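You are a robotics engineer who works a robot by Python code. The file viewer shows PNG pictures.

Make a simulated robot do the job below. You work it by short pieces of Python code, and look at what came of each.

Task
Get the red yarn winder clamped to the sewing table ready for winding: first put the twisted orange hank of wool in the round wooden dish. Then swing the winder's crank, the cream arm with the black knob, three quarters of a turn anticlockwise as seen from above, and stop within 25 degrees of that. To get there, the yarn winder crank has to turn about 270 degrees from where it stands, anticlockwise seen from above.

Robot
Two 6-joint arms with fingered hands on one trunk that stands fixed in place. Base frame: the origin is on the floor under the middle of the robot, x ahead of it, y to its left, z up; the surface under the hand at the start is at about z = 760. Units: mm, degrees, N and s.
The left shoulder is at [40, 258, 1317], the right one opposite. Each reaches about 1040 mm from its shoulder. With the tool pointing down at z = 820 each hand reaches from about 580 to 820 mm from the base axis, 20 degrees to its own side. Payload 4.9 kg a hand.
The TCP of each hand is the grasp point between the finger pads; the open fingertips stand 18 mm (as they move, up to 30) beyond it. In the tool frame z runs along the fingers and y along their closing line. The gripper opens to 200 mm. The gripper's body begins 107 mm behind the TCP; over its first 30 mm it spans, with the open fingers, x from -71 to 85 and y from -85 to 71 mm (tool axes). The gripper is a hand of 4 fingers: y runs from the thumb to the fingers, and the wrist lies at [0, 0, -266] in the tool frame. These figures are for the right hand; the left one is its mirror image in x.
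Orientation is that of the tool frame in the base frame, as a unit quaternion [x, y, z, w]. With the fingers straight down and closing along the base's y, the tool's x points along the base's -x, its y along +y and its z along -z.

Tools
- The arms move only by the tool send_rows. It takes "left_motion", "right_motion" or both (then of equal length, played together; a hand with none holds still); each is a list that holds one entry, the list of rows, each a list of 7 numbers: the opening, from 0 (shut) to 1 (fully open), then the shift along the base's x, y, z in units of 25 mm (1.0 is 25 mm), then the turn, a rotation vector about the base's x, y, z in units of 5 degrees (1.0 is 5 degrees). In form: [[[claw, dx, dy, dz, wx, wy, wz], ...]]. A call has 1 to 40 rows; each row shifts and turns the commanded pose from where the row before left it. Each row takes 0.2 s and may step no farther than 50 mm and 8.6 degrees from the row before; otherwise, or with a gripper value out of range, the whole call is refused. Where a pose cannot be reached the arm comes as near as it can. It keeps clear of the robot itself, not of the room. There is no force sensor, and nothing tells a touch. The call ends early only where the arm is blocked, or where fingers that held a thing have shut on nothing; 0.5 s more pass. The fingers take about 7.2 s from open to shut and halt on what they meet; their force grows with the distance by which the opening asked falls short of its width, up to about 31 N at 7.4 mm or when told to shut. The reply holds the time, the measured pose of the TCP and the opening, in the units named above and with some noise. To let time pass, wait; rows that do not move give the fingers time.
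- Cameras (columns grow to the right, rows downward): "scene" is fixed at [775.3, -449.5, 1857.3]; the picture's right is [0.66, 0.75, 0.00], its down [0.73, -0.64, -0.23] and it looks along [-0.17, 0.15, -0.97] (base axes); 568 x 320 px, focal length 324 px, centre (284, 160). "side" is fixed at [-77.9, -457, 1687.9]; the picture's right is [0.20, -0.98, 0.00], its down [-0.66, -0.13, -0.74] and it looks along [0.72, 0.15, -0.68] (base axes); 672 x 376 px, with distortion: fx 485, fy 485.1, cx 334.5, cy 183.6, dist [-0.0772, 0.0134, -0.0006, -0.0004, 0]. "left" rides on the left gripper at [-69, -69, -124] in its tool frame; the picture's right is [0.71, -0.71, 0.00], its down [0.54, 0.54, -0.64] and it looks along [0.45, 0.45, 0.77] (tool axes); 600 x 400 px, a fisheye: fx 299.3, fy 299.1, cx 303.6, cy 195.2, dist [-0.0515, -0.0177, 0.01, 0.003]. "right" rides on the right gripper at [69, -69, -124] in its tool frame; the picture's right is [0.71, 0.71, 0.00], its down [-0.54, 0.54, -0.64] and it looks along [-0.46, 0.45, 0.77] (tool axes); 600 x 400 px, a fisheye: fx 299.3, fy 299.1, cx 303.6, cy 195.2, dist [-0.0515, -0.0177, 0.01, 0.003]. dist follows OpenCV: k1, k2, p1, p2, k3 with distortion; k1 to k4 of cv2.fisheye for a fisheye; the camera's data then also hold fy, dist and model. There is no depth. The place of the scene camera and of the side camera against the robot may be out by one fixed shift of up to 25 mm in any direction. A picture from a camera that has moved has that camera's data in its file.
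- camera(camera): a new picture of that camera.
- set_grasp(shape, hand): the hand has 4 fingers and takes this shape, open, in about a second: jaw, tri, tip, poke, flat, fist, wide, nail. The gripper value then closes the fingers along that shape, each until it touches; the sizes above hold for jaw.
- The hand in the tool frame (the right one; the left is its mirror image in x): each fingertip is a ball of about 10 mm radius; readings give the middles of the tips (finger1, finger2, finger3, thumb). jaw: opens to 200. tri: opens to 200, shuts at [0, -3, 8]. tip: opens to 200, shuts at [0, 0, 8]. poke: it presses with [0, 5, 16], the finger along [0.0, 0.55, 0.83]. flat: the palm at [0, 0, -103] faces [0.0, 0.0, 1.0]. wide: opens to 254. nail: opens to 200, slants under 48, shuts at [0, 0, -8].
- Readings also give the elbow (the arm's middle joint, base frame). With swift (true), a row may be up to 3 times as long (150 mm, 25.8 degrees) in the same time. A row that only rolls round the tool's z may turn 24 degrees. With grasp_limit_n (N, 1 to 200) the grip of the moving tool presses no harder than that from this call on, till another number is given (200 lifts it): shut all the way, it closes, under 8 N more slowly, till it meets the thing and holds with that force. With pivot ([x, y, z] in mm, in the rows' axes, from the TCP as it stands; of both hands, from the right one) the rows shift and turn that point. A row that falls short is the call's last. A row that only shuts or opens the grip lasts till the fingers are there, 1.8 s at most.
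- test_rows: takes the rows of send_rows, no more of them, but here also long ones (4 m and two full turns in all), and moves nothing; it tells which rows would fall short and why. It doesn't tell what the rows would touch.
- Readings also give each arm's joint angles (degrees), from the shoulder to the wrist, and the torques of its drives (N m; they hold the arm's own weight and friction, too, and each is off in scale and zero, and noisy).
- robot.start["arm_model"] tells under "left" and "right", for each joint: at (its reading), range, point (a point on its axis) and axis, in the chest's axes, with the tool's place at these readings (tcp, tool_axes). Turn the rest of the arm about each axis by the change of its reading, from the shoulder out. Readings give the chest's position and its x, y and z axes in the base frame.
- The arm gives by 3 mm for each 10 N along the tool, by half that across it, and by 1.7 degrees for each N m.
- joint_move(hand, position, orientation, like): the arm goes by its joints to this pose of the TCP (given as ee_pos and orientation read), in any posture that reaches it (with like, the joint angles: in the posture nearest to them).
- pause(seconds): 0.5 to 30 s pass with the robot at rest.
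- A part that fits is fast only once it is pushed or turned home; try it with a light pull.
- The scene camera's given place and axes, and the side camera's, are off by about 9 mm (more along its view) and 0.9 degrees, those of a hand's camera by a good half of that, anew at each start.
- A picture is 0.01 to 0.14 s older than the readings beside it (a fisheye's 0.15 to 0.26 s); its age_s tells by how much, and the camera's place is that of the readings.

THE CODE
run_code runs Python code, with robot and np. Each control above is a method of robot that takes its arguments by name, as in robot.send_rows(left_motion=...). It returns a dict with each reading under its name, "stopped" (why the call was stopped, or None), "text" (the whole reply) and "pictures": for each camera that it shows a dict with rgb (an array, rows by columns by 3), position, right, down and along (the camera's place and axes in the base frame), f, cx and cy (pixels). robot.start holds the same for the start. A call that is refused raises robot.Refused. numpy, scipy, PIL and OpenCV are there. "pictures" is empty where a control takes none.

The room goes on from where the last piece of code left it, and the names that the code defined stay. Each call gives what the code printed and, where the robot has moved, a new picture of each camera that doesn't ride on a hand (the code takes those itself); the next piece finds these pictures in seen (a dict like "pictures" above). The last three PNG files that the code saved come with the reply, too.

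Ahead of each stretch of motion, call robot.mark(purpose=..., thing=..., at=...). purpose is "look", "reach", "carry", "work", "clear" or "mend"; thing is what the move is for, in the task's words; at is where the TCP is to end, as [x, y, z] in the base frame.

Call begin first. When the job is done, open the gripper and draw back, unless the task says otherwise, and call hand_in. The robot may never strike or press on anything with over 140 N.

Request:
begin()

```text
The code runs in /workdir/runs/start0.
time_s: 0.0
left_ee_pos: [346.9, 258.2, 739.4]
left_orientation: [0.0, 1.0, 0.0, 0.0]
left_grip_width: 199.9
left_shape: jaw
left_fingertips: [[-109.8, 0.0, 7.5], [0.2, 109.6, 8.0], [109.8, -0.5, 8.1], [-0.4, -110.1, 7.6]]
left_joint angles: [-18.7, 0.0, 0.0, 121.0, 45.8, -128.1, 135.8]
left_joint torques: [5.61, -1.11, -0.06, 12.16, 0.02, 0.04, 0.0]
left_elbow: [-49.9, 257.4, 954.5]
right_ee_pos: [474.2, -540.0, 1035.9]
right_orientation: [0.218, 0.976, 0.001, 0.0]
right_grip_width: 200.0
right_shape: jaw
right_fingertips: [[109.1, 0.2, 8.2], [-0.2, 108.2, 7.7], [-109.1, -0.2, 8.2], [-0.4, -109.9, 7.6]]
right_joint angles: [-14.3, 108.3, 0.0, 105.7, 128.3, -84.6, -24.6]
right_joint torques: [11.63, 28.98, -0.11, -6.25, -0.05, 0.02, 0.04]
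right_elbow: [99.4, -613.8, 1422.1]
chest position: [1.0, -1.2, 1316.6]
chest axes: [[1.0, 0.0, 0.0], [0.0, 1.0, 0.0], [0.0, 0.0, 1.0]]
at 0 s; pictures: scene, side
```

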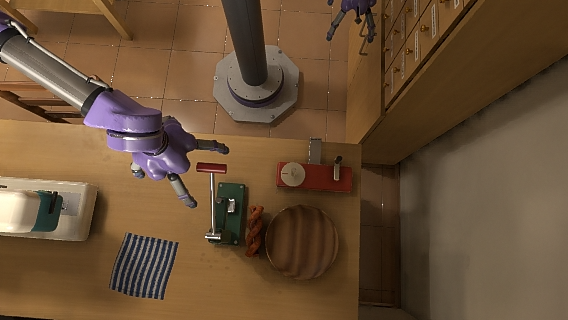

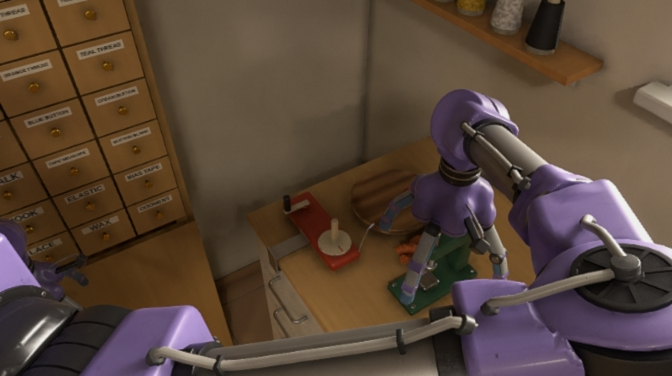

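```python
from PIL import Image
import cv2, json
print(robot.start.keys())
print(robot.start['arm_model'])
P={}
for c in ['scene','side','right','left']:
    r=robot.camera(camera=c)
    p=r['pictures'][c]; P[c]=p
    print(c,{k:v for k,v in p.items() if k!='rgb'})
def crop(p,box,s,name):
    im=Image.fromarray(p['rgb']).crop(box)
    im=im.resize((im.width*s,im.height*s),Image.BICUBIC); im.save(name)
crop(P['scene'],(180,120,380,300),6,'a.png')
crop(P['side'],(240,150,500,330),5,'b.png')
crop(P['right'],(0,0,600,400),2,'c.png')
```

```text
dict_keys(['stopped', 'text', 'time_s', 'left_ee_pos', 'left_orientation', 'left_grip_width', 'left_shape', 'left_fingertips', 'left_joint angles', 'left_joint torques', 'left_elbow', 'right_ee_pos', 'right_orientation', 'right_grip_width', 'right_shape', 'right_fingertips', 'right_joint angles', 'right_joint torques', 'right_elbow', 'chest position', 'chest axes', 'pictures', 'arm_model'])
{'left': {'at': [-18.69, -0.01, 0.0, 120.97, 45.78, -128.12, 135.79], 'range': [[-66.0, 170.0], [-23.0, 147.0], [0.0, 0.0], [2.0, 144.0], [-164.0, 164.0], [-164.0, 164.0], [-172.0, 172.0]], 'point': [[40.0, 181.7, 0.0], [40.0, 258.1, 0.0], [4.1, 258.1, -106.0], [-48.5, 258.0, -364.0], [82.8, 258.1, -368.9], [347.2, 258.1, -311.3], [347.2, 258.1, -366.3]], 'axis': [[0.0, -1.0, 0.0], [0.9473, 0.0, -0.3205], [0.0, 0.0, 0.0], [0.0, -1.0, 0.0001], [-0.9771, -0.0001, -0.2128], [-0.6207, -0.6039, 0.5], [-0.0001, -0.0002, 1.0]], 'slides': [False, False, False, False, False, False, False], 'tcp': [347.2, 258.1, -577.1], 'tool_axes': [[-1.0, 0.0001, -0.0001], [0.0001, 1.0, 0.0002], [0.0001, 0.0002, -1.0]]}, 'right': {'at': [-14.34, 108.32, 0.0, 105.7, 128.27, -84.59, -24.55], 'range': [[-66.0, 170.0], [-23.0, 147.0], [0.0, 0.0], [2.0, 144.0], [-164.0, 164.0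], [-164.0, 164.0], [-172.0, 172.0]], 'point': [[40.0, -181.7, 0.0], [40.0, -258.1, 0.0], [48.7, -364.4, 34.1], [100.8, -612.4, 105.5], [227.9, -609.6, 72.1], [474.5, -540.1, -14.7], [474.5, -540.1, -69.7]], 'axis': [[0.0, -1.0, 0.0], [-0.9689, 0.0, 0.2476], [0.0, 0.0, 0.0], [0.2351, 0.3143, 0.9198], [0.9117, 0.2568, -0.3208], [0.559, -0.6614, -0.5001], [0.0001, -0.0001, -1.0]], 'slides': [False, False, False, False, False, False, False], 'tcp': [474.6, -540.2, -280.4], 'tool_axes': [[-0.9045, 0.4265, -0.0001], [0.4265, 0.9045, 0.0], [0.0001, -0.0001, -1.0]]}}
scene {'position': array([ 775.3, -449.5, 1857.3]), 'right': array([0.6587, 0.7524, 0.    ]), 'down': array([ 0.732 , -0.6407, -0.2316]), 'along': array([-0.1743,  0.1526, -0.9728]), 'f': 324.1, 'cx': 284.0, 'cy': 160.0, 'age_s': 0.041}
side {'position': array([ -77.9, -457. , 1687.9]), 'right': array([ 0.1997, -0.9799,  0.    ]), 'down': array([-0.6614, -0.1348, -0.7379]), 'along': array([ 0.723 ,  0.1474, -0.675 ]), 'f': 485.0, 'cx': 334.5, 'cy': 183.6, 'fy': 485.1, 'dist': array([-0.0772,  0.0134, -0.0006, -0.0004,  0.    ]), 'model': 'radial', 'age_s': 0.051}
right {'position': array([ 382.6, -573.8, 1159.8]), 'right': array([-0.3375,  0.9413, -0.0012]), 'down': array([0.721 , 0.2594, 0.6426]), 'along': array([ 0.6053,  0.216 , -0.7662]), 'f': 299.3, 'cx': 303.6, 'cy': 195.2, 'fy': 299.1, 'dist': array([-0.0515, -0.0177,  0.01  ,  0.003 ]), 'model': 'fisheye', 'age_s': 0.24}
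left {'position': array([415.9, 189.3, 864.4]), 'right': array([-7.069e-01, -7.073e-01, -4.000e-04]), 'down': array([-0.5419,  0.5412,  0.6429]), 'along': array([-0.4545,  0.4547, -0.766 ]), 'f': 299.3, 'cx': 303.6, 'cy': 195.2, 'fy': 299.1, 'dist': array([-0.0515, -0.0177,  0.01  ,  0.003 ]), 'model': 'fisheye', 'age_s': 0.203}
at 0 s; pictures: a.png, b.png, c.png
```

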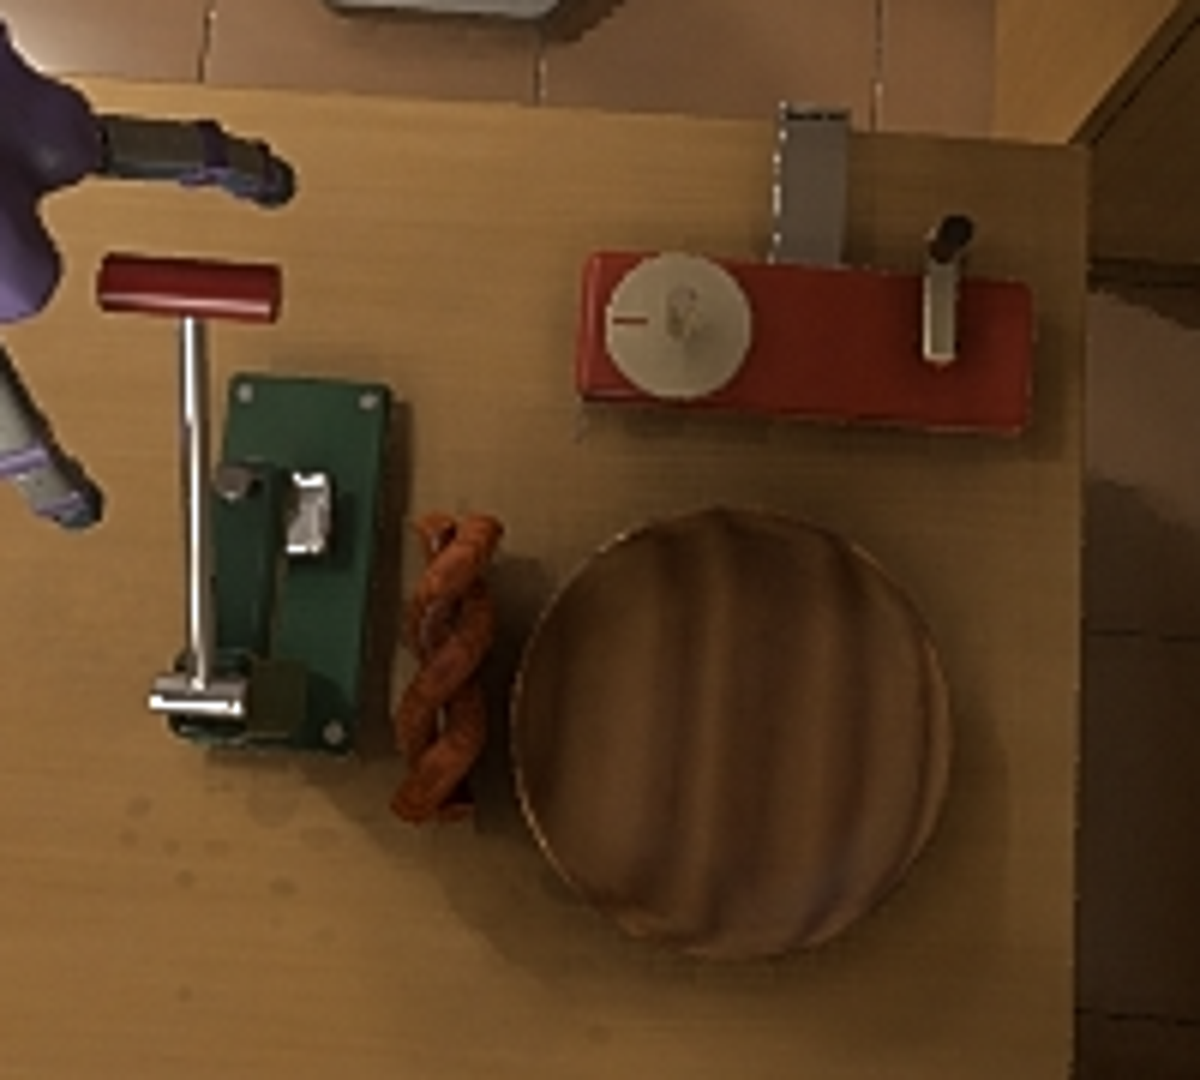

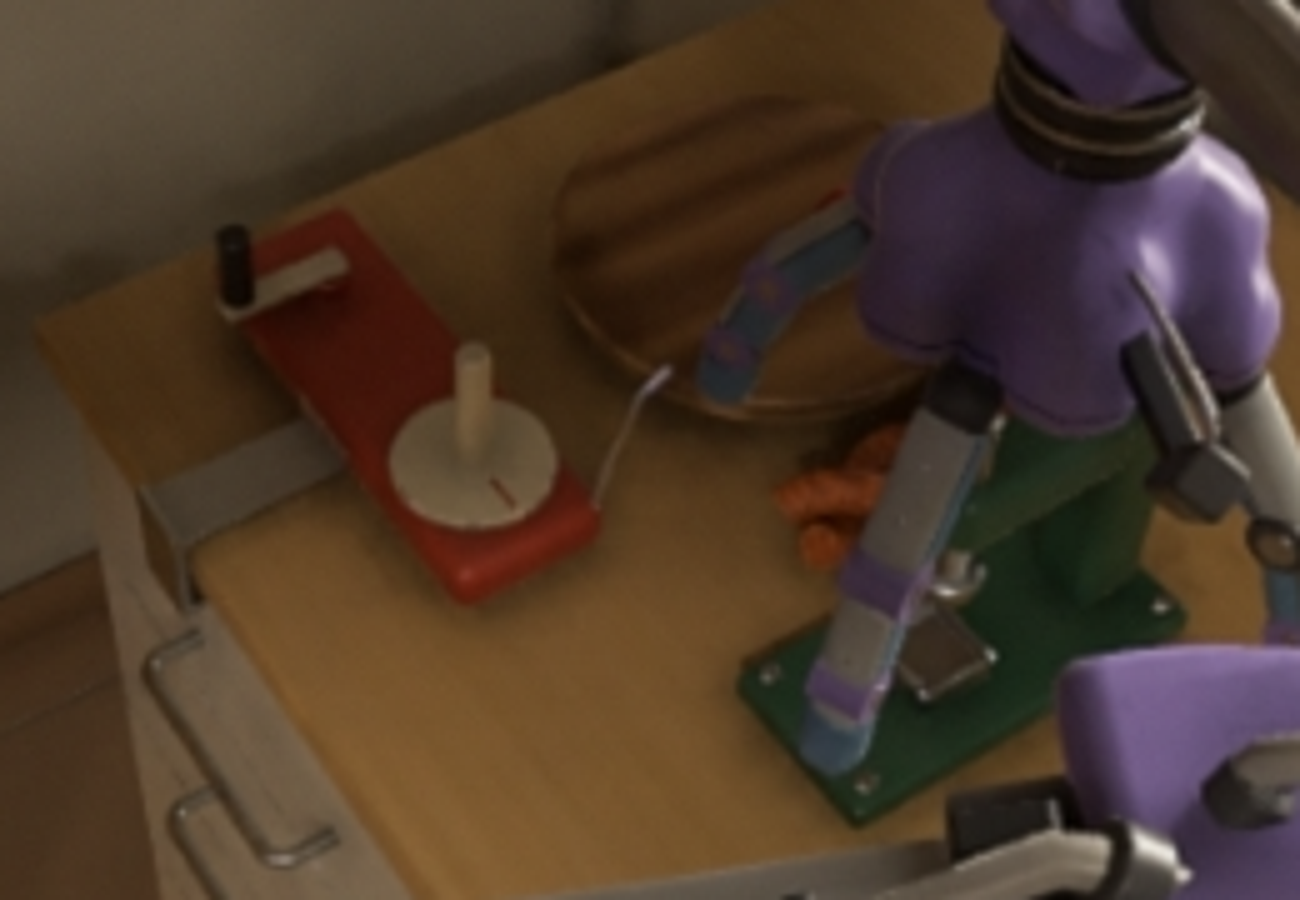

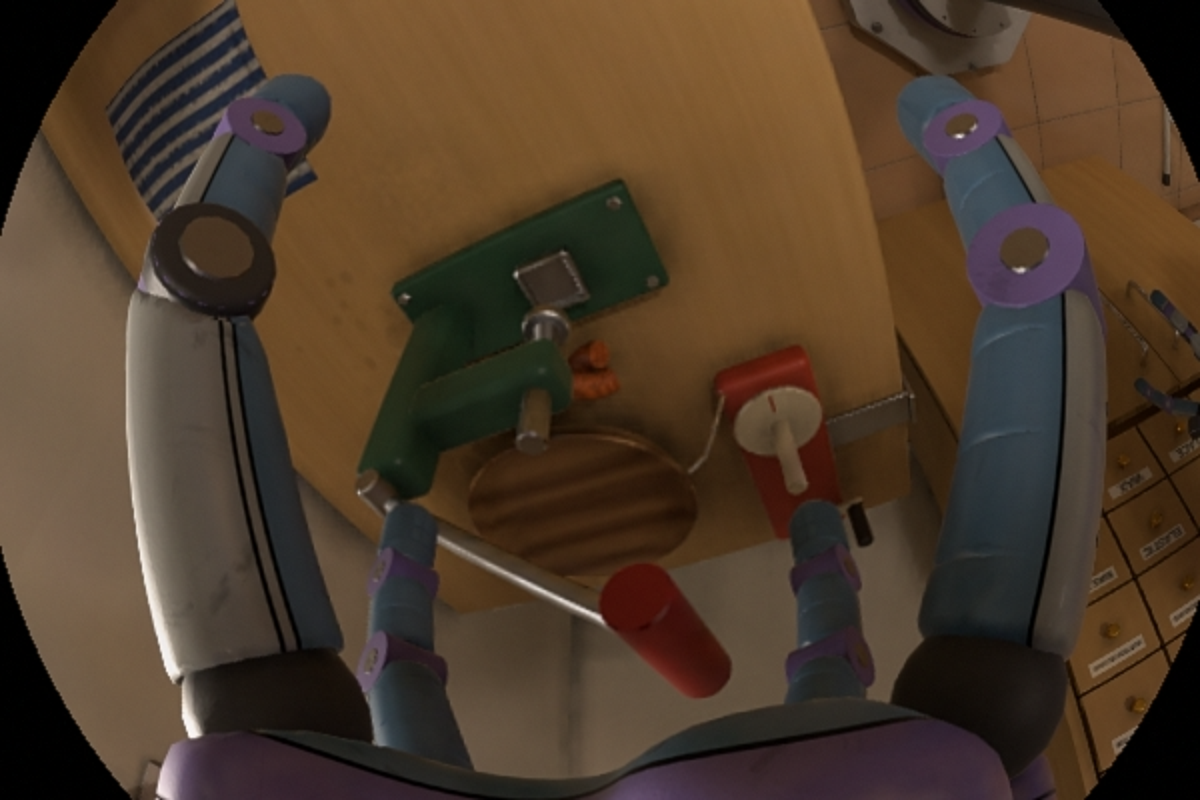

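```python
from scipy.spatial.transform import Rotation as Rot
def KD(p):
    K=np.array([[p['f'],0,p['cx']],[0,p.get('fy',p['f']),p['cy']],[0,0,1.]])
    return K,np.array(p.get('dist',np.zeros(5)),float)
def Rc(p): return np.array([p['right'],p['down'],p['along']],float)
def ray(p,uv):
    K,D=KD(p); a=np.array([[uv]],float)
    if p.get('model')=='fisheye': n=cv2.fisheye.undistortPoints(a,K,D)[0,0]
    else: n=cv2.undistortPoints(a,K,D)[0,0]
    d=Rc(p).T@np.array([n[0],n[1],1]); return np.array(p['position'],float),d/np.linalg.norm(d)
def proj(p,X):
    X=np.atleast_2d(np.array(X,float)); K,D=KD(p)
    c=(X-p['position'])@Rc(p).T
    if p.get('model')=='fisheye':
        r=np.hypot(c[:,0],c[:,1]); th=np.arctan2(r,c[:,2])
        td=th*(1+D[0]*th**2+D[1]*th**4+D[2]*th**6+D[3]*th**8)
        return np.c_[K[0,0]*td*c[:,0]/r+K[0,2],K[1,1]*td*c[:,1]/r+K[1,2]]
    return cv2.projectPoints(c,np.zeros(3),np.zeros(3),K,D)[0][:,0]
def onz(p,uv,z):
    o,d=ray(p,uv); return o+d*(z-o[2])/d[2]
def tri(obs):
    A=np.zeros((3,3));b=np.zeros(3);rs=[ray(p,uv) for p,uv in obs]
    for o,d in rs:
        M=np.eye(3)-np.outer(d,d);A+=M;b+=M@o
    X=np.linalg.solve(A,b)
    return X.round(1),[round(float(np.linalg.norm(np.cross(X-o,d))),1) for o,d in rs]
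np.set_printoptions(suppress=True,precision=2)
S=lambda x,y:(P['scene'],(180+x/6-.5,120+y/6-.5))
D_=lambda x,y:(P['side'],(240+x/5-.5,150+y/5-.5))
H=lambda x,y:(P['right'],(x/2-.5,y/2-.5))
feat={
'knobtop':[S(957,229),D_(233,235),H(866,541)],
'spindletop':[S(683,298),D_(474,352),H(797,487)],
'disc':[S(678,326),D_(474,463),H(778,421)],
'screw1':[S(245,392),D_(866,783),H(614,203)],
'screw2':[S(368,401),D_(769,675),H(652,282)],
'screw4':[D_(1161,605),H(404,298)],
'handleL':[S(103,283),H(637,597)],
'handleR':[S(279,293),H(705,672)],
'axis':[S(940,350),D_(335,262)],
'tablecorner':[S(1088,147),D_(35,322),H(908,493)],
'clampc':[S(783,105),D_(183,545),H(910,392)],
'ramtop':[S(233,482),H(532,441)],
'pivotL':[S(152,695),H(368,483)],
'guide':[D_(668,372),H(690,472)],
'hankend':[S(487,525),D_(790,495),H(612,385)],
}
for k,v in feat.items(): print(k,*tri(v))
```

```text
knobtop [ 718.  -173.   864.1] [18.4, 12.2, 18.9]
spindletop [ 651.3 -307.6  881. ] [16.8, 11.1, 18.3]
disc [ 650.  -308.6  807.1] [16.4, 10.4, 18.5]
screw1 [ 515.9 -507.7  807.9] [11.7, 5.7, 15.3]
screw2 [ 564.7 -461.1  803.3] [12.8, 7.0, 16.4]
screw4 [ 542.9 -611.1  928.9] [6.8, 6.8]
handleL [ 510.5 -509.2 1077.6] [9.9, 9.9]
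handleR [ 562.3 -458.8 1074.4] [11.8, 11.8]
axis [ 746.8 -211.4  844.8] [6.7, 6.7]
tablecorner [727.6 -56.1 768.3] [21.1, 12.8, 21.3]
clampc [ 593.4 -176.6  780.4] [21.4, 11.6, 20.6]
ramtop [ 581.5 -530.4  957.5] [10.5, 10.5]
pivotL [ 632.3 -610.9  969.8] [5.6, 5.6]
guide [ 704.4 -389.8  836.4] [6.2, 6.2]
hankend [ 659.4 -457.2  810. ] [14.2, 9.1, 17.0]
at 0 s; pictures: none, as the robot has not moved
```

```python
from PIL import ImageDraw
def tips(r,h='right'):
    R=Rot.from_quat(r[h+'_orientation']).as_matrix()
    return np.array(r[h+'_ee_pos'])+np.array(r[h+'_fingertips'])@R.T
def show(p,box,s,name,pts=None,gam=0.75,grid=0):
    a=(255*(p['rgb']/255.)**gam).astype(np.uint8)
    im=Image.fromarray(a).crop(box); im=im.resize((im.width*s,im.height*s),Image.BICUBIC)
    d=ImageDraw.Draw(im)
    if pts is not None:
        for i,(u,v) in enumerate(proj(p,pts)):
            x=(u+.5-box[0])*s;y=(v+.5-box[1])*s
            d.ellipse([x-3,y-3,x+3,y+3],outline=(0,255,0)); 
            if len(pts)<20: d.text((x+5,y),str(i),fill=(0,255,0))
    im.save(name); return im
r0=robot.start
T=np.vstack([tips(r0),tips(r0,'left'),[[0,0,0]],[[474.2,-540,1035.9+266]]])
print(T)
show(P['scene'],(100,0,400,220),5,'a.png',T)
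show(P['side'],(0,80,540,376),3,'b.png',T)
show(P['right'],(0,0,600,400),2,'c.png',T[:9])
```

```text
[[ 375.56 -493.38 1027.75]
 [ 520.42 -442.15 1028.41]
 [ 572.85 -586.59 1027.65]
 [ 427.8  -639.61 1028.09]
 [ 456.7   258.2   731.9 ]
 [ 346.7   367.8   731.4 ]
 [ 237.1   257.7   731.3 ]
 [ 347.3   148.1   731.8 ]
 [   0.      0.      0.  ]
 [ 474.2  -540.   1301.9 ]]
at 0 s; pictures: a.png, b.png, c.png
```

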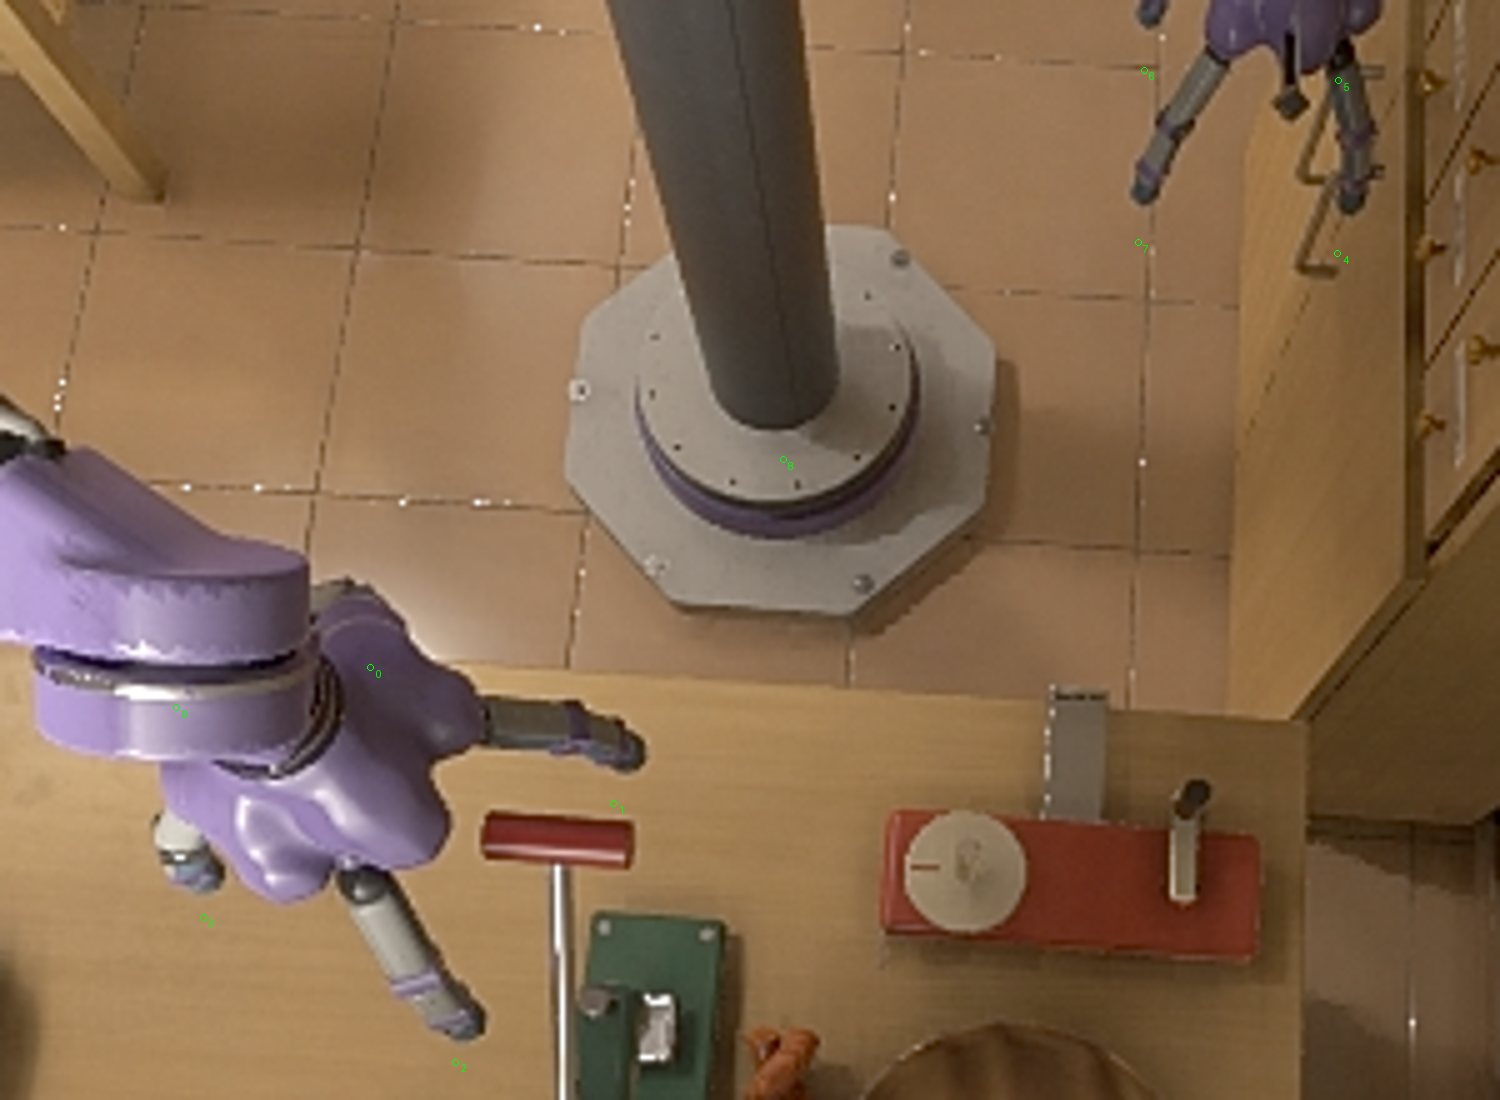

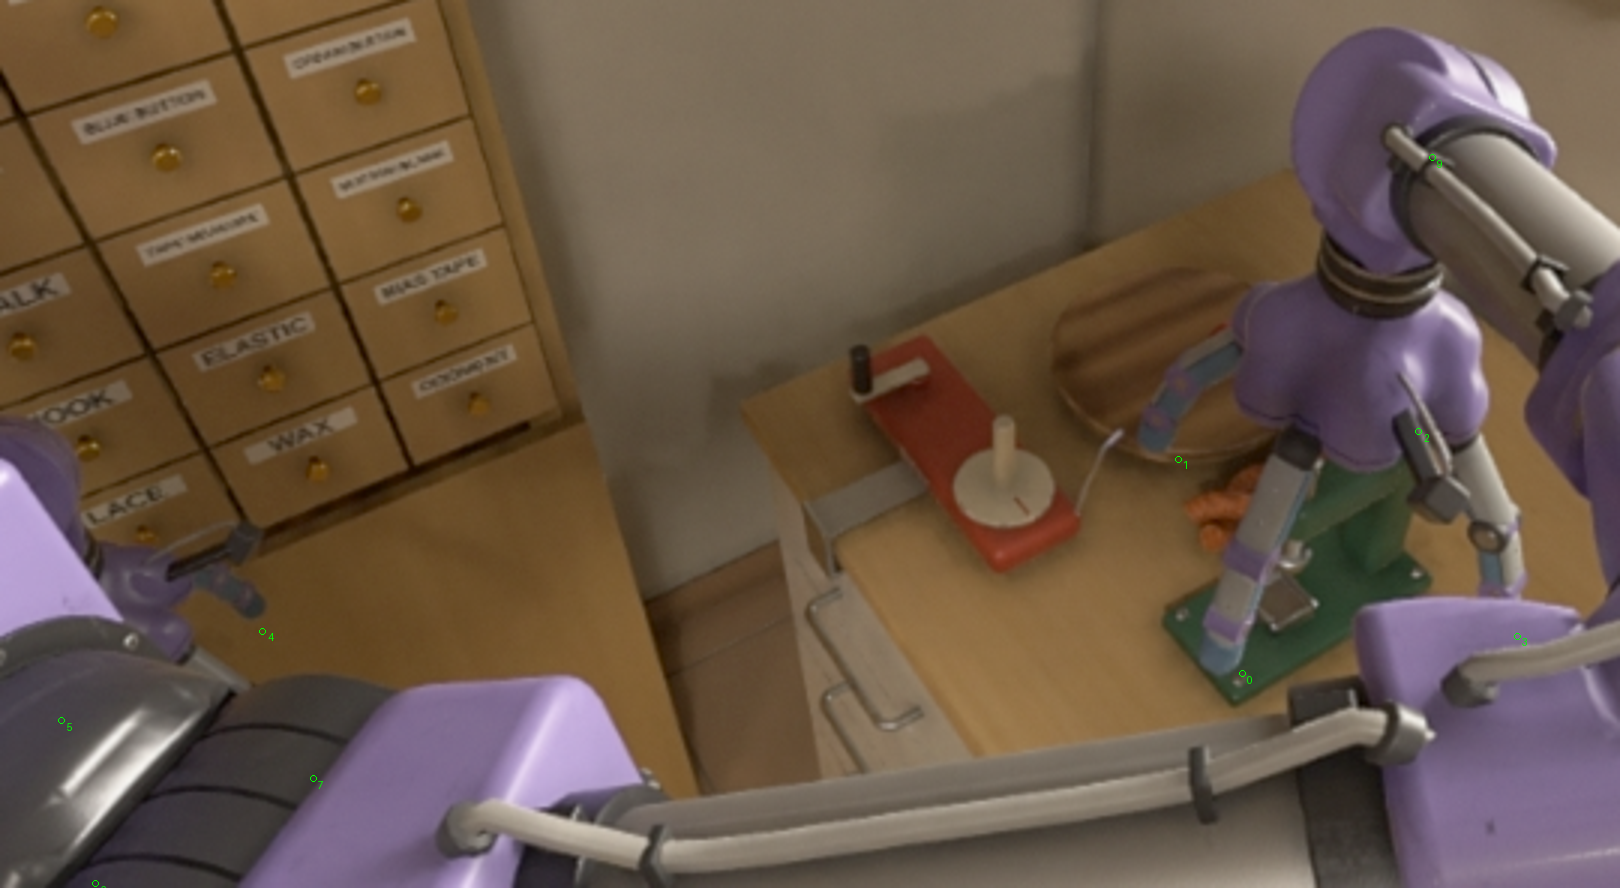

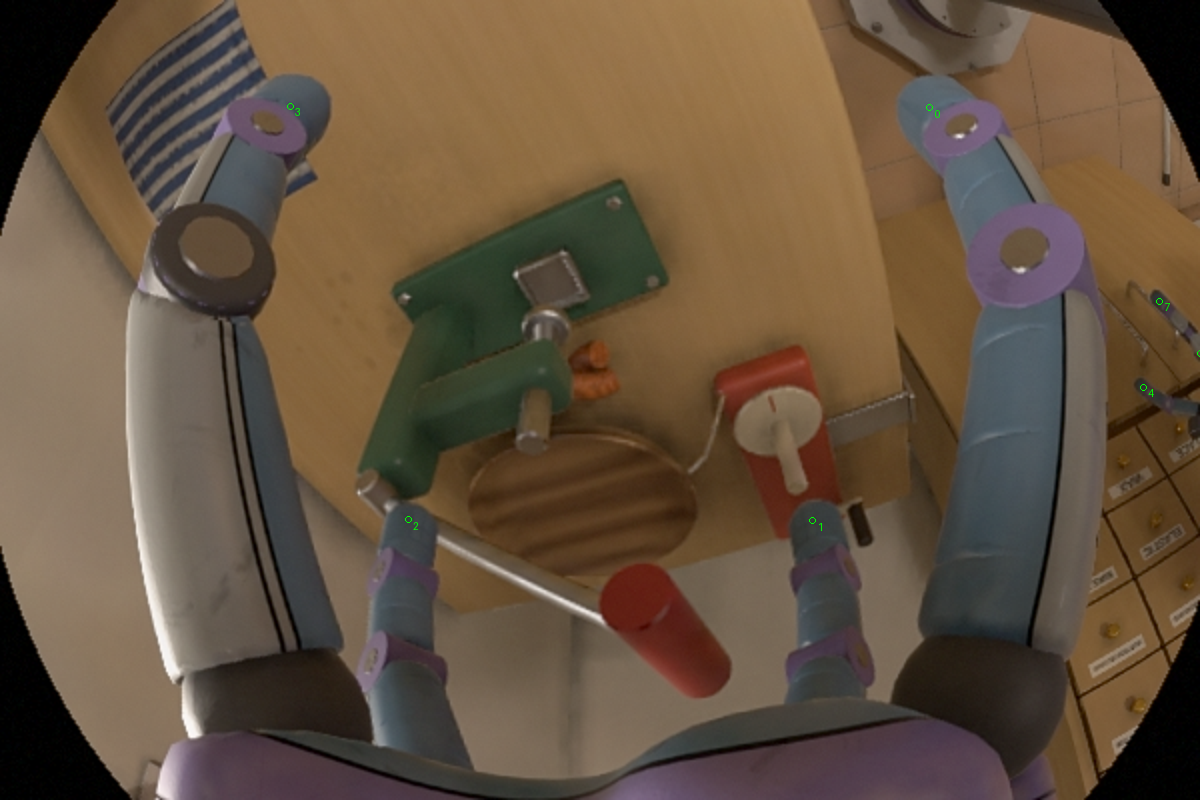

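```python
from scipy.optimize import least_squares
def px(x,y,box,s): return (box[0]+x/s-.5,box[1]+y/s-.5)
views={'scene0':('scene',P['scene']),'side0':('side',P['side']),'h0':('right',P['right'])}
known=[]  # (view,X,uv)
for i,xy in [(1,(626,752)),(2,(464,1020)),(3,(204,873)),(4,(1351,201)),(7,(1144,191)),(6,(1151,12))]:
    known.append(('scene0',T[i],px(*xy,(100,0),5)))
for i,xy in [(0,(1219,655)),(1,(1156,435)),(4,(252,603))]:
    known.append(('side0',T[i],px(*xy,(0,80),3)))
for i,xy in [(0,(932,110)),(1,(817,525)),(2,(410,527)),(3,(297,108)),(4,(1144,387)),(7,(1159,299))]:
    known.append(('h0',T[i],px(*xy,(0,0),2)))
known.append(('scene0',np.array([0,0,15.]),px(781,409,(100,0),5)))
def vn(p): return [k for k,v in views.items() if v[1] is p][0]
F={k:[(vn(p),uv) for p,uv in v] for k,v in feat.items() if k not in('screw4','hankend','handleR','pivotL')}
def corr(p,c):
    q=dict(p); R=Rc(p)
    q['position']=np.array(p['position'])+R.T@c[:3]
    R2=Rot.from_rotvec(np.radians(c[3:])).as_matrix()@R
    q['right'],q['down'],q['along']=R2
    return q
cams=['scene','side','right']
def BA():
    global C,V,XF
    names=list(F)
    x0=np.r_[np.zeros(18),np.concatenate([tri([(views[v][1],uv) for v,uv in F[k]])[0] for k in names])]
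    def res(x,verbose=False):
        C={c:x[6*i:6*i+6] for i,c in enumerate(cams)}
        V={k:corr(p,C[c]) for k,(c,p) in views.items()}
        r=[]
        for v,X,uv in known:
            e=proj(V[v],X)[0]-uv; r+=list(e/(1.5 if views[v][0]=='right' else .6))
            if verbose: print(v,X,e)
        for i,k in enumerate(names):
            X=x[18+3*i:21+3*i];es=[]
            for v,uv in F[k]:
                e=proj(V[v],X)[0]-uv; r+=list(e/(1. if views[v][0]=='right' else .6));es.append(e.round(1).tolist())
            if verbose: print(k,X.round(1),es)
        for c,sp,sr in [('scene',15,.8),('side',15,.8),('right',3,.45)]:
            r+=list(C[c][:3]/sp)+list(C[c][3:]/sr)
        return np.array(r)
    s=least_squares(res,x0,loss='soft_l1',f_scale=2); res(s.x,True)
    C={c:s.x[6*i:6*i+6] for i,c in enumerate(cams)}
    V={k:corr(p,C[c]) for k,(c,p) in views.items()}
    XF={k:s.x[18+3*i:21+3*i] for i,k in enumerate(names)}
    print(C,[V[k]['position']-views[k][1]['position'] for k in ['scene0','side0']])
BA()
```

```text
scene0 [ 520.42 -442.15 1028.41] [-0.62  0.5 ]
scene0 [ 572.85 -586.59 1027.65] [ 0.27 -0.42]
scene0 [ 427.8  -639.61 1028.09] [ 0.33 -0.1 ]
scene0 [456.7 258.2 731.9] [-0.28 -0.62]
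scene0 [347.3 148.1 731.8] [ 0.46 -0.74]
scene0 [237.1 257.7 731.3] [ 0.12 -0.25]
side0 [ 375.56 -493.38 1027.75] [-0.38 -0.62]
side0 [ 520.42 -442.15 1028.41] [0.9  0.62]
side0 [456.7 258.2 731.9] [ 0.05 -0.  ]
h0 [ 375.56 -493.38 1027.75] [0.76 0.58]
h0 [ 520.42 -442.15 1028.41] [-0.64 -1.43]
h0 [ 572.85 -586.59 1027.65] [ 0.78 -1.43]
h0 [ 427.8  -639.61 1028.09] [-1.62  0.41]
h0 [456.7 258.2 731.9] [-1.49 -0.29]
h0 [347.3 148.1 731.8] [-0.98  0.75]
scene0 [ 0.  0. 15.] [-0.08  0.72]
knobtop [ 722.1 -183.4  849.4] [[-0.1, 0.2], [-0.1, 0.1], [0.3, 0.3]]
spindletop [ 656.7 -317.7  865.5] [[-0.0, 0.4], [0.0, 0.3], [0.5, 0.5]]
disc [ 656.4 -317.6  787.5] [[0.0, 0.0], [0.0, 0.0], [0.1, 0.1]]
screw1 [ 524.4 -518.9  776.9] [[-0.0, -0.1], [0.0, 0.1], [-0.0, 0.3]]
screw2 [ 573.3 -471.   775.8] [[0.2, -0.0], [0.2, -0.2], [0.2, -0.4]]
handleL [ 521.1 -517.6 1071.9] [[0.2, -0.4], [-0.3, -0.0]]
axis [ 761.6 -222.4  799.6] [[-0.1, 0.1], [-0.1, -0.0]]
tablecorner [732.2 -64.7 750.3] [[-0.0, 0.3], [-0.0, -0.0], [0.5, -0.1]]
clampc [ 598.1 -186.3  762.7] [[-0.7, 0.8], [-0.6, 0.0], [0.0, 0.4]]
ramtop [ 592.8 -540.3  946.7] [[0.0, -0.1], [-0.1, -0.0]]
guide [ 671.4 -405.4  858. ] [[0.1, -0.4], [0.2, -0.6]]
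{'scene': array([-11.93,  11.49,  15.09,   1.02,  -0.27,  -0.34]), 'side': array([17.88, -4.5 ,  4.37,  1.21,  0.39,  0.19]), 'right': array([-2.41, -0.38, -0.  , -0.2 , -0.32, -0.28])} [array([ -2.08, -14.03, -17.34]), array([  9.71, -16.27,   0.37])]
at 0 s; pictures: none, as the robot has not moved
```

```python
S=lambda x,y:(V['scene0'],(180+x/6-.5,120+y/6-.5))
D_=lambda x,y:(V['side0'],(240+x/5-.5,150+y/5-.5))
H=lambda x,y:(V['h0'],(x/2-.5,y/2-.5))
for k,v in {'handleR':[S(279,293),H(705,672)],'pivotL':[S(152,695),H(368,483)],'hankend':[S(487,525),D_(790,495),H(612,385)],'hankend2':[S(435,525),D_(818,550),H(598,352)],
 'screw3':[D_(1161,605),H(404,298)],'basecorner':[S(390,385),D_(740,685),H(668,283)],'anvil':[D_(926,700),H(566,251)]}.items(): print(k,*tri(v))
print('hank',[onz(*S(*q),780) for q in [(460,517),(432,820),(447,665),(405,630),(495,630),(394,725),(487,725)]])
print('pressbase',[onz(*S(*q),772) for q in [(232,373),(391,384),(354,756),(335,733)]], onz(*H(404,298),776),onz(*D_(1161,605),776))
print('pivot',[onz(*S(*q),960) for q in [(152,695),(246,698),(170,735),(247,740),(250,655)]])
print('column foot',[onz(*S(*q),772) for q in [(308,662),(303,735)]])
# dish rim
rimS=[(512,720),(530,630),(600,550),(720,508),(850,543),(930,640),(953,730),(920,850),(830,940),(730,960),(620,925),(540,840)]
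rimH=[(470,500),(490,460),(540,433),(590,428),(640,436),(680,465),(698,505),(685,542),(650,565),(590,576),(480,535)]
rimD=[(556,230),(570,310),(620,370),(760,420),(850,410),(600,150),(680,110),(770,95),(850,105)]
def cres(x):
    r=[]
    for f,L in[(S,rimS),(H,rimH),(D_,rimD)]:
        for q in L: r.append(np.linalg.norm(onz(*f(*q),x[2])[:2]-x[:2])-x[3])
    return r
s=least_squares(cres,[850,-450,790,120]);print(s.x,np.round(s.fun,1))
show(P['scene'],(190,170,300,280),10,'a.png')
show(P['right'],(160,70,460,360),4,'b.png')
show(P['scene'],(0,0,568,320),3,'c.png')
```

```text
handleR [ 571.3 -468.5 1070.4] [0.5, 0.5]
pivotL [ 644.5 -622.5  959.4] [2.6, 2.6]
hankend [ 668.9 -467.6  785.4] [0.9, 0.6, 0.7]
hankend2 [ 648.9 -486.5  773.7] [1.4, 1.9, 0.5]
screw3 [ 645.7 -645.1  777.8] [1.5, 1.5]
basecorner [ 572.9 -457.5  767. ] [0.8, 1.9, 2.0]
anvil [ 563.9 -539.8  789.6] [0.2, 0.2]
hank [array([ 655.2 , -474.86,  780.  ]), array([ 765.28, -588.26,  780.  ]), array([ 710.11, -530.91,  780.  ]), array([ 681.29, -535.83,  780.  ]), array([ 713.22, -499.85,  780.  ]), array([ 715.11, -572.  ,  780.  ]), array([ 747.77, -535.21,  780.  ])]
pressbase [array([ 510.35, -517.9 ,  772.  ]), array([ 573.44, -456.  ,  772.  ]), array([ 712.8 , -599.01,  772.  ]), array([ 696.99, -598.98,  772.  ])] [ 647.04 -647.    776.  ] [ 646.91 -643.89  776.  ]
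pivot [array([ 644.43, -625.  ,  960.  ]), array([ 672.9 , -594.86,  960.  ]), array([ 663.04, -629.77,  960.  ]), array([ 687.1 , -605.87,  960.  ]), array([ 659.7 , -581.83,  960.  ])]
column foot [array([ 658.94, -586.16,  772.  ]), array([ 686.48, -612.37,  772.  ])]
[ 833.43 -439.28  785.68  116.67] [-1.5  0.5 -1.9 -2.5 -1.1 -1.3  0.4 -0.6  1.4  0.  -1.4 -1.5 -3.  -3.2
  0.3  1.6  3.6 -1.5 -1.5  2.9  3.4  1.6  1.9 -3.4 -0.1  3.9  4.3  0.5
 -3.2 -3.9  0.8  4.3]
at 0 s; pictures: a.png, b.png, c.png
```

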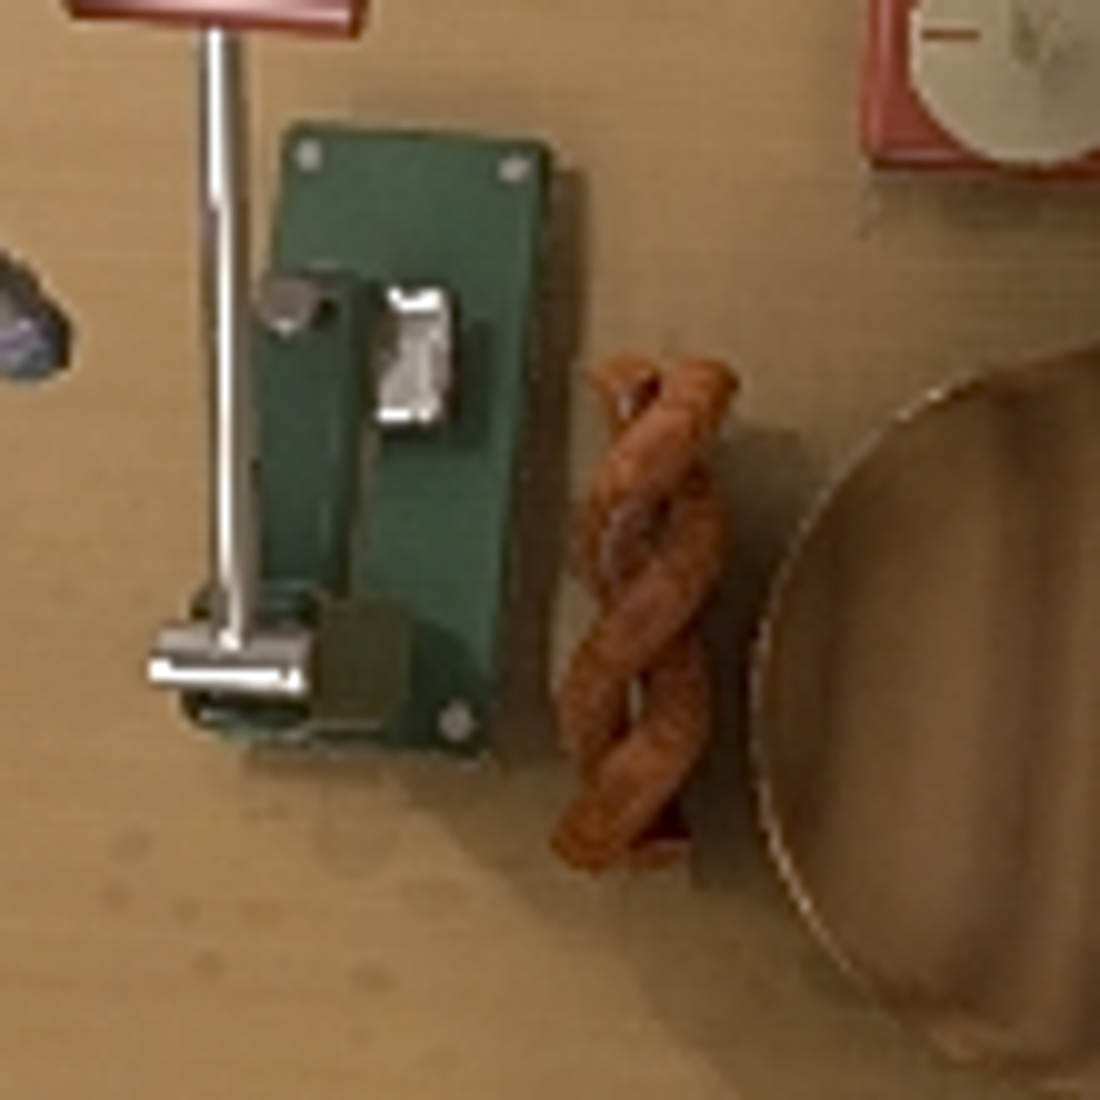

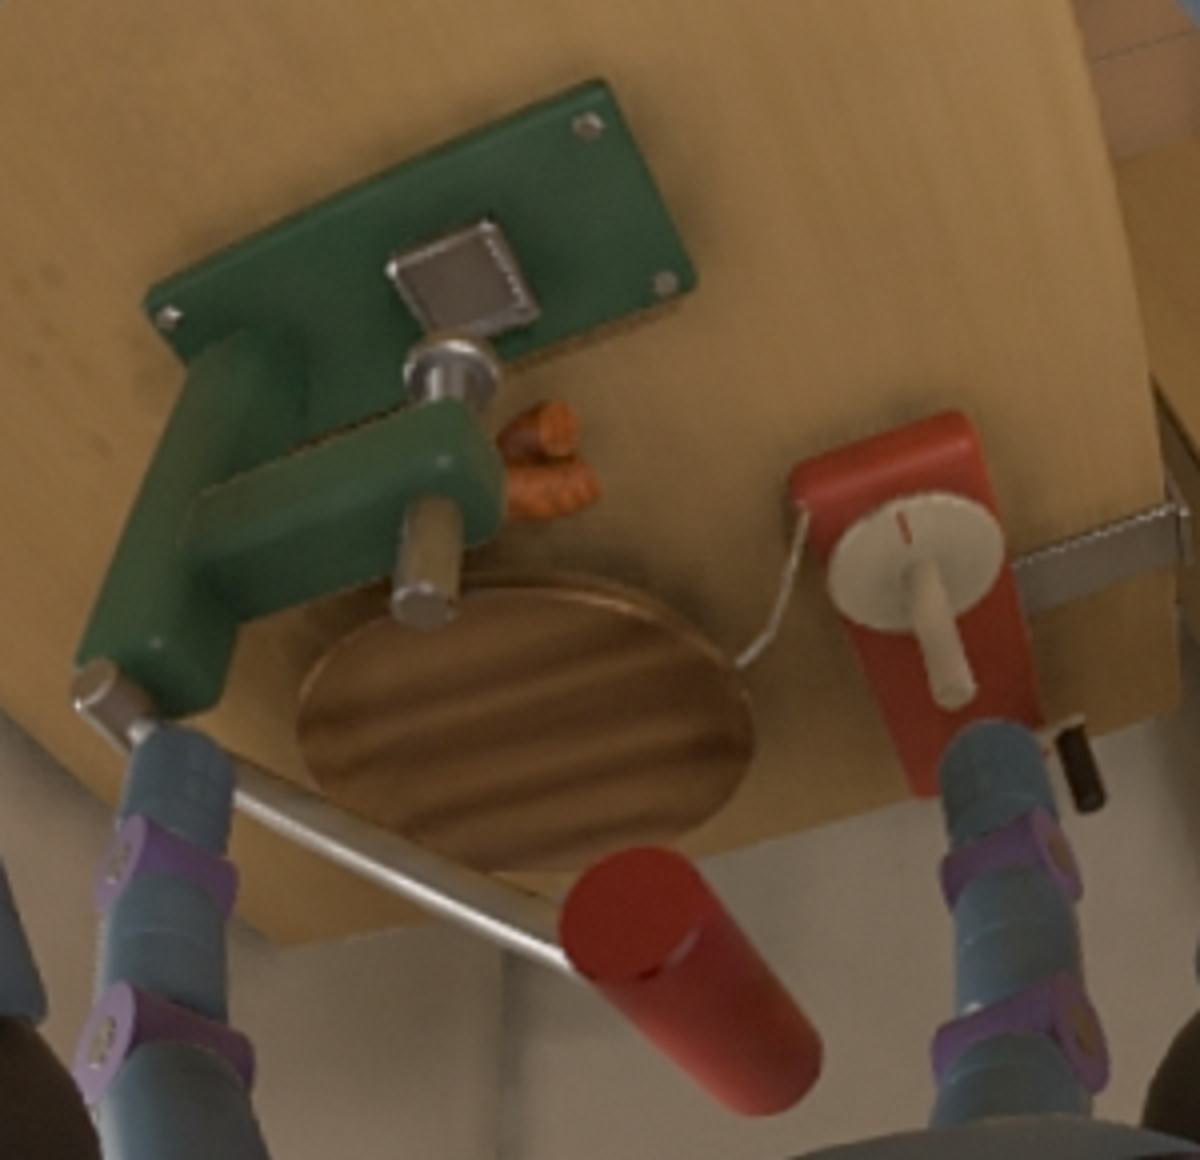

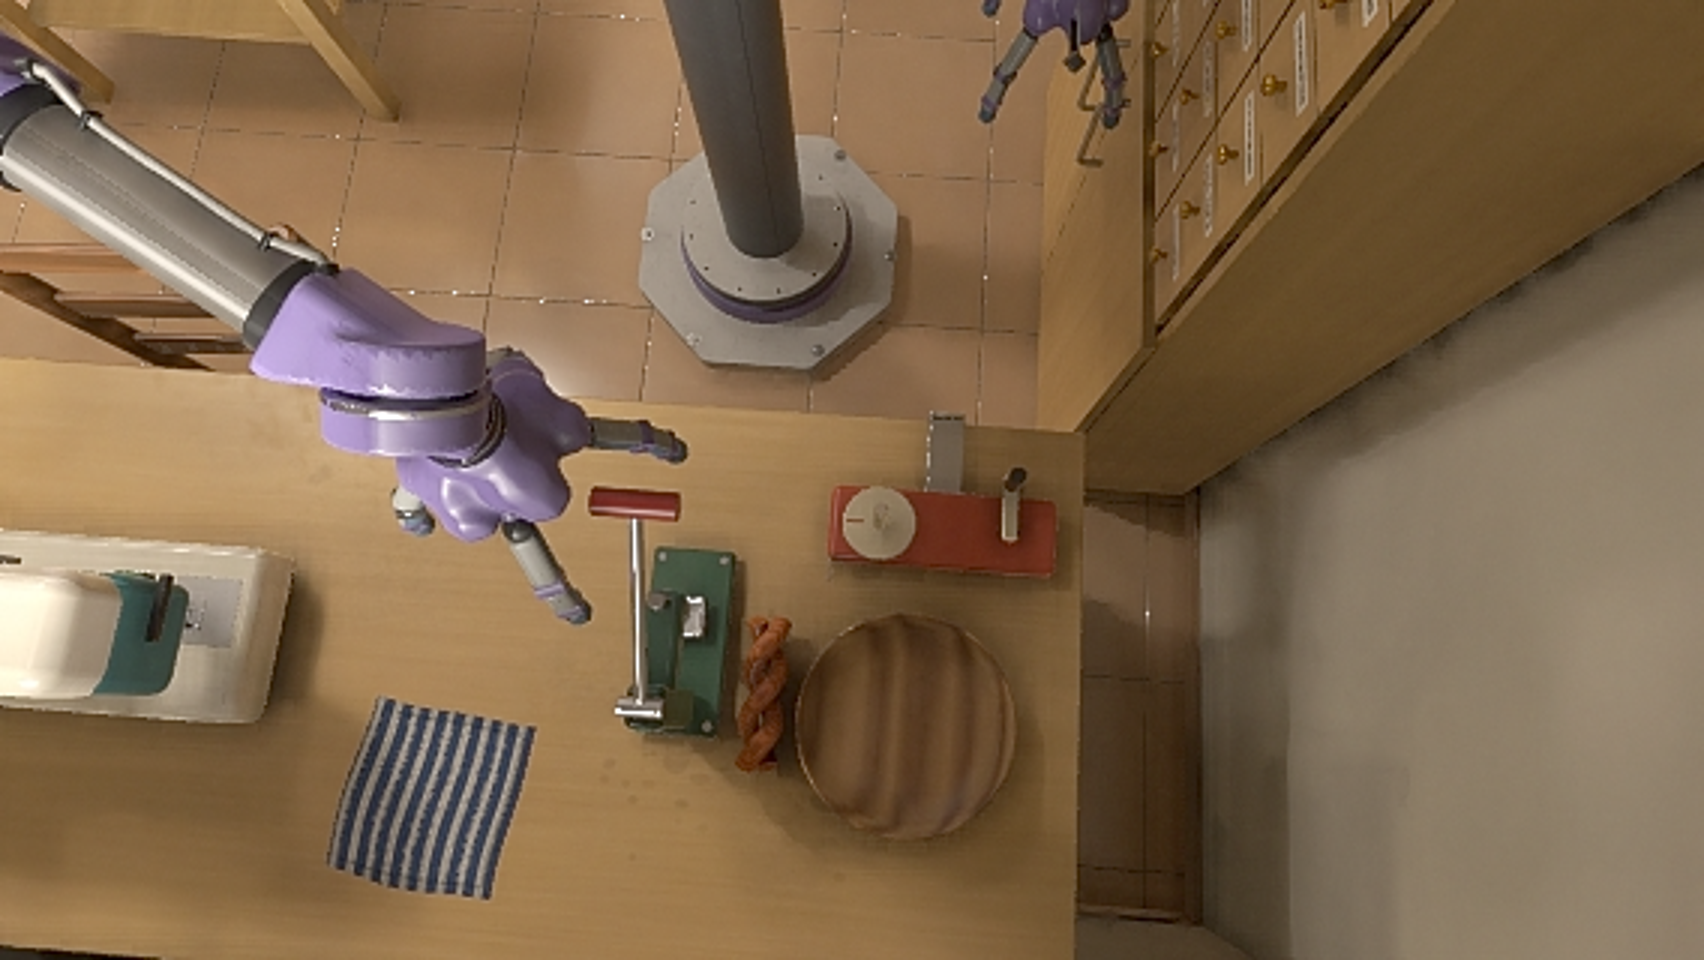

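```python
M=robot.start['arm_model']['right']; CH=np.array([0,0,1316.6])
at=np.array(M['at']);PT=np.array(M['point'])+CH;AX=np.array(M['axis']);RG=np.array(M['range'])
TCP0=np.array(M['tcp'])+CH;R0=np.array(M['tool_axes']).T
J=[0,1,3,4,5,6]
def fk(q,full=False):
    R=np.eye(3);t=np.zeros(3);pts=[];axs=[];Ts=[]
    for i in range(7):
        pts.append(R@PT[i]+t);axs.append(R@AX[i])
        if i!=2:
            Ri=Rot.from_rotvec(AX[i]/np.linalg.norm(AX[i])*np.radians(q[i]-at[i])).as_matrix()
            t=t+R@(PT[i]-Ri@PT[i]);R=R@Ri
        Ts.append((R,t))
    if full: return R@TCP0+t,R@R0,np.array(pts),np.array(axs),Ts
    return R@TCP0+t,R@R0
def ik(p,R,q0):
    def f(x):
        q=np.zeros(7);q[J]=x;a,B=fk(q)
        return np.r_[a-p,300*Rot.from_matrix(B@R.T).as_rotvec()]
    s=least_squares(f,np.clip(np.array(q0,float)[J],RG[J,0]+.01,RG[J,1]-.01),bounds=(RG[J,0],RG[J,1]))
    q=np.zeros(7);q[J]=s.x;return q,np.linalg.norm(s.fun)
def allik(p,R,n=30):
    out=[];rs=np.random.RandomState(0)
    for _ in range(n):
        q,e=ik(p,R,rs.uniform(RG[:,0],RG[:,1]))
        if e<.5 and not any(np.abs(q-o).max()<2 for o in out): out.append(q)
    return out
def circ(c,a,r,n=30):
    a=a/np.linalg.norm(a);e=np.cross(a,[.1,.2,1]);e/=np.linalg.norm(e);f=np.cross(a,e)
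    t=np.linspace(0,2*np.pi,n,endpoint=False);return c+r*(np.outer(np.cos(t),e)+np.outer(np.sin(t),f))
_,_,pts,axs,_=fk(at,True);W=pts[5]
pp=np.vstack([circ(W+axs[5]*d,axs[5],45) for d in(30,-45)]+[circ(W-axs[4]*d,axs[4],32) for d in(120,220)]+[W])
show(V['scene0'],(0,20,240,220),5,'a.png',pp)
show(V['side0'],(380,70,672,330),4,'b.png',pp)
O=np.array([710,-531,0.]);U=np.array([.697,-.717,0]);Vv=np.array([.717,.697,0]);Z=np.array([0,0,1.])
def tf(X): X=np.array(X)-O; return np.stack([X@U,X@Vv,X@Z],-1)
def ft(u,v,z): return O+u*U+v*Vv+z*Z
S3=lambda x,y:(V['scene0'],(x/3-.5,y/3-.5)); D3=lambda x,y:(V['side0'],(x/3-.5,80+y/3-.5))
print('wall',tf(onz(*S3(1195,520),0)),tf(onz(*S3(1197,900),0)))
X,e=tri([S3(1084,432),D3(582,422)]);print('cab',X,e,tf(X))
X,e=tri([S3(1148,347),D3(582,422)]);print('cab',X,e,tf(X))
def ori(yaw,a,b):
    # tool y heading yaw (deg), lean a of the wrist toward +v, lean b toward -u
    w=Z+np.tan(np.radians(a))*Vv-np.tan(np.radians(b))*U; z=-w/np.linalg.norm(w)
    h=np.array([np.cos(np.radians(yaw)),np.sin(np.radians(yaw)),0]); y=h-Z*(h@z)/z[2]; y/=np.linalg.norm(y)
    return np.c_[np.cross(y,z),y,z]
for yaw in (54,234):
    R=ori(yaw,18,10);print(yaw,allik(ft(-40,0,790),R))
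```

```text
wall [-380.68  729.23   -0.  ] [304.5  731.78   0.  ]
cab [713.6  19.2 706.6] [63.3, 63.3] [-391.98  386.07  706.6 ]
cab [704.5  80.7 722.2] [0.3, 0.3] [-442.42  422.41  722.2 ]
54 [array([ 44.72,  13.16,   0.  ,  43.05, 132.96, 111.38,  79.13]), array([  44.72,   13.16,    0.  ,   43.07,   25.45, -111.38,  -28.39])]
234 [array([  44.76,   13.17,    0.  ,   42.99,   25.43, -111.34,  151.57]), array([  44.76,   13.17,    0.  ,   42.98,  132.99,  111.33, -100.86])]
at 0 s; pictures: a.png, b.png
```

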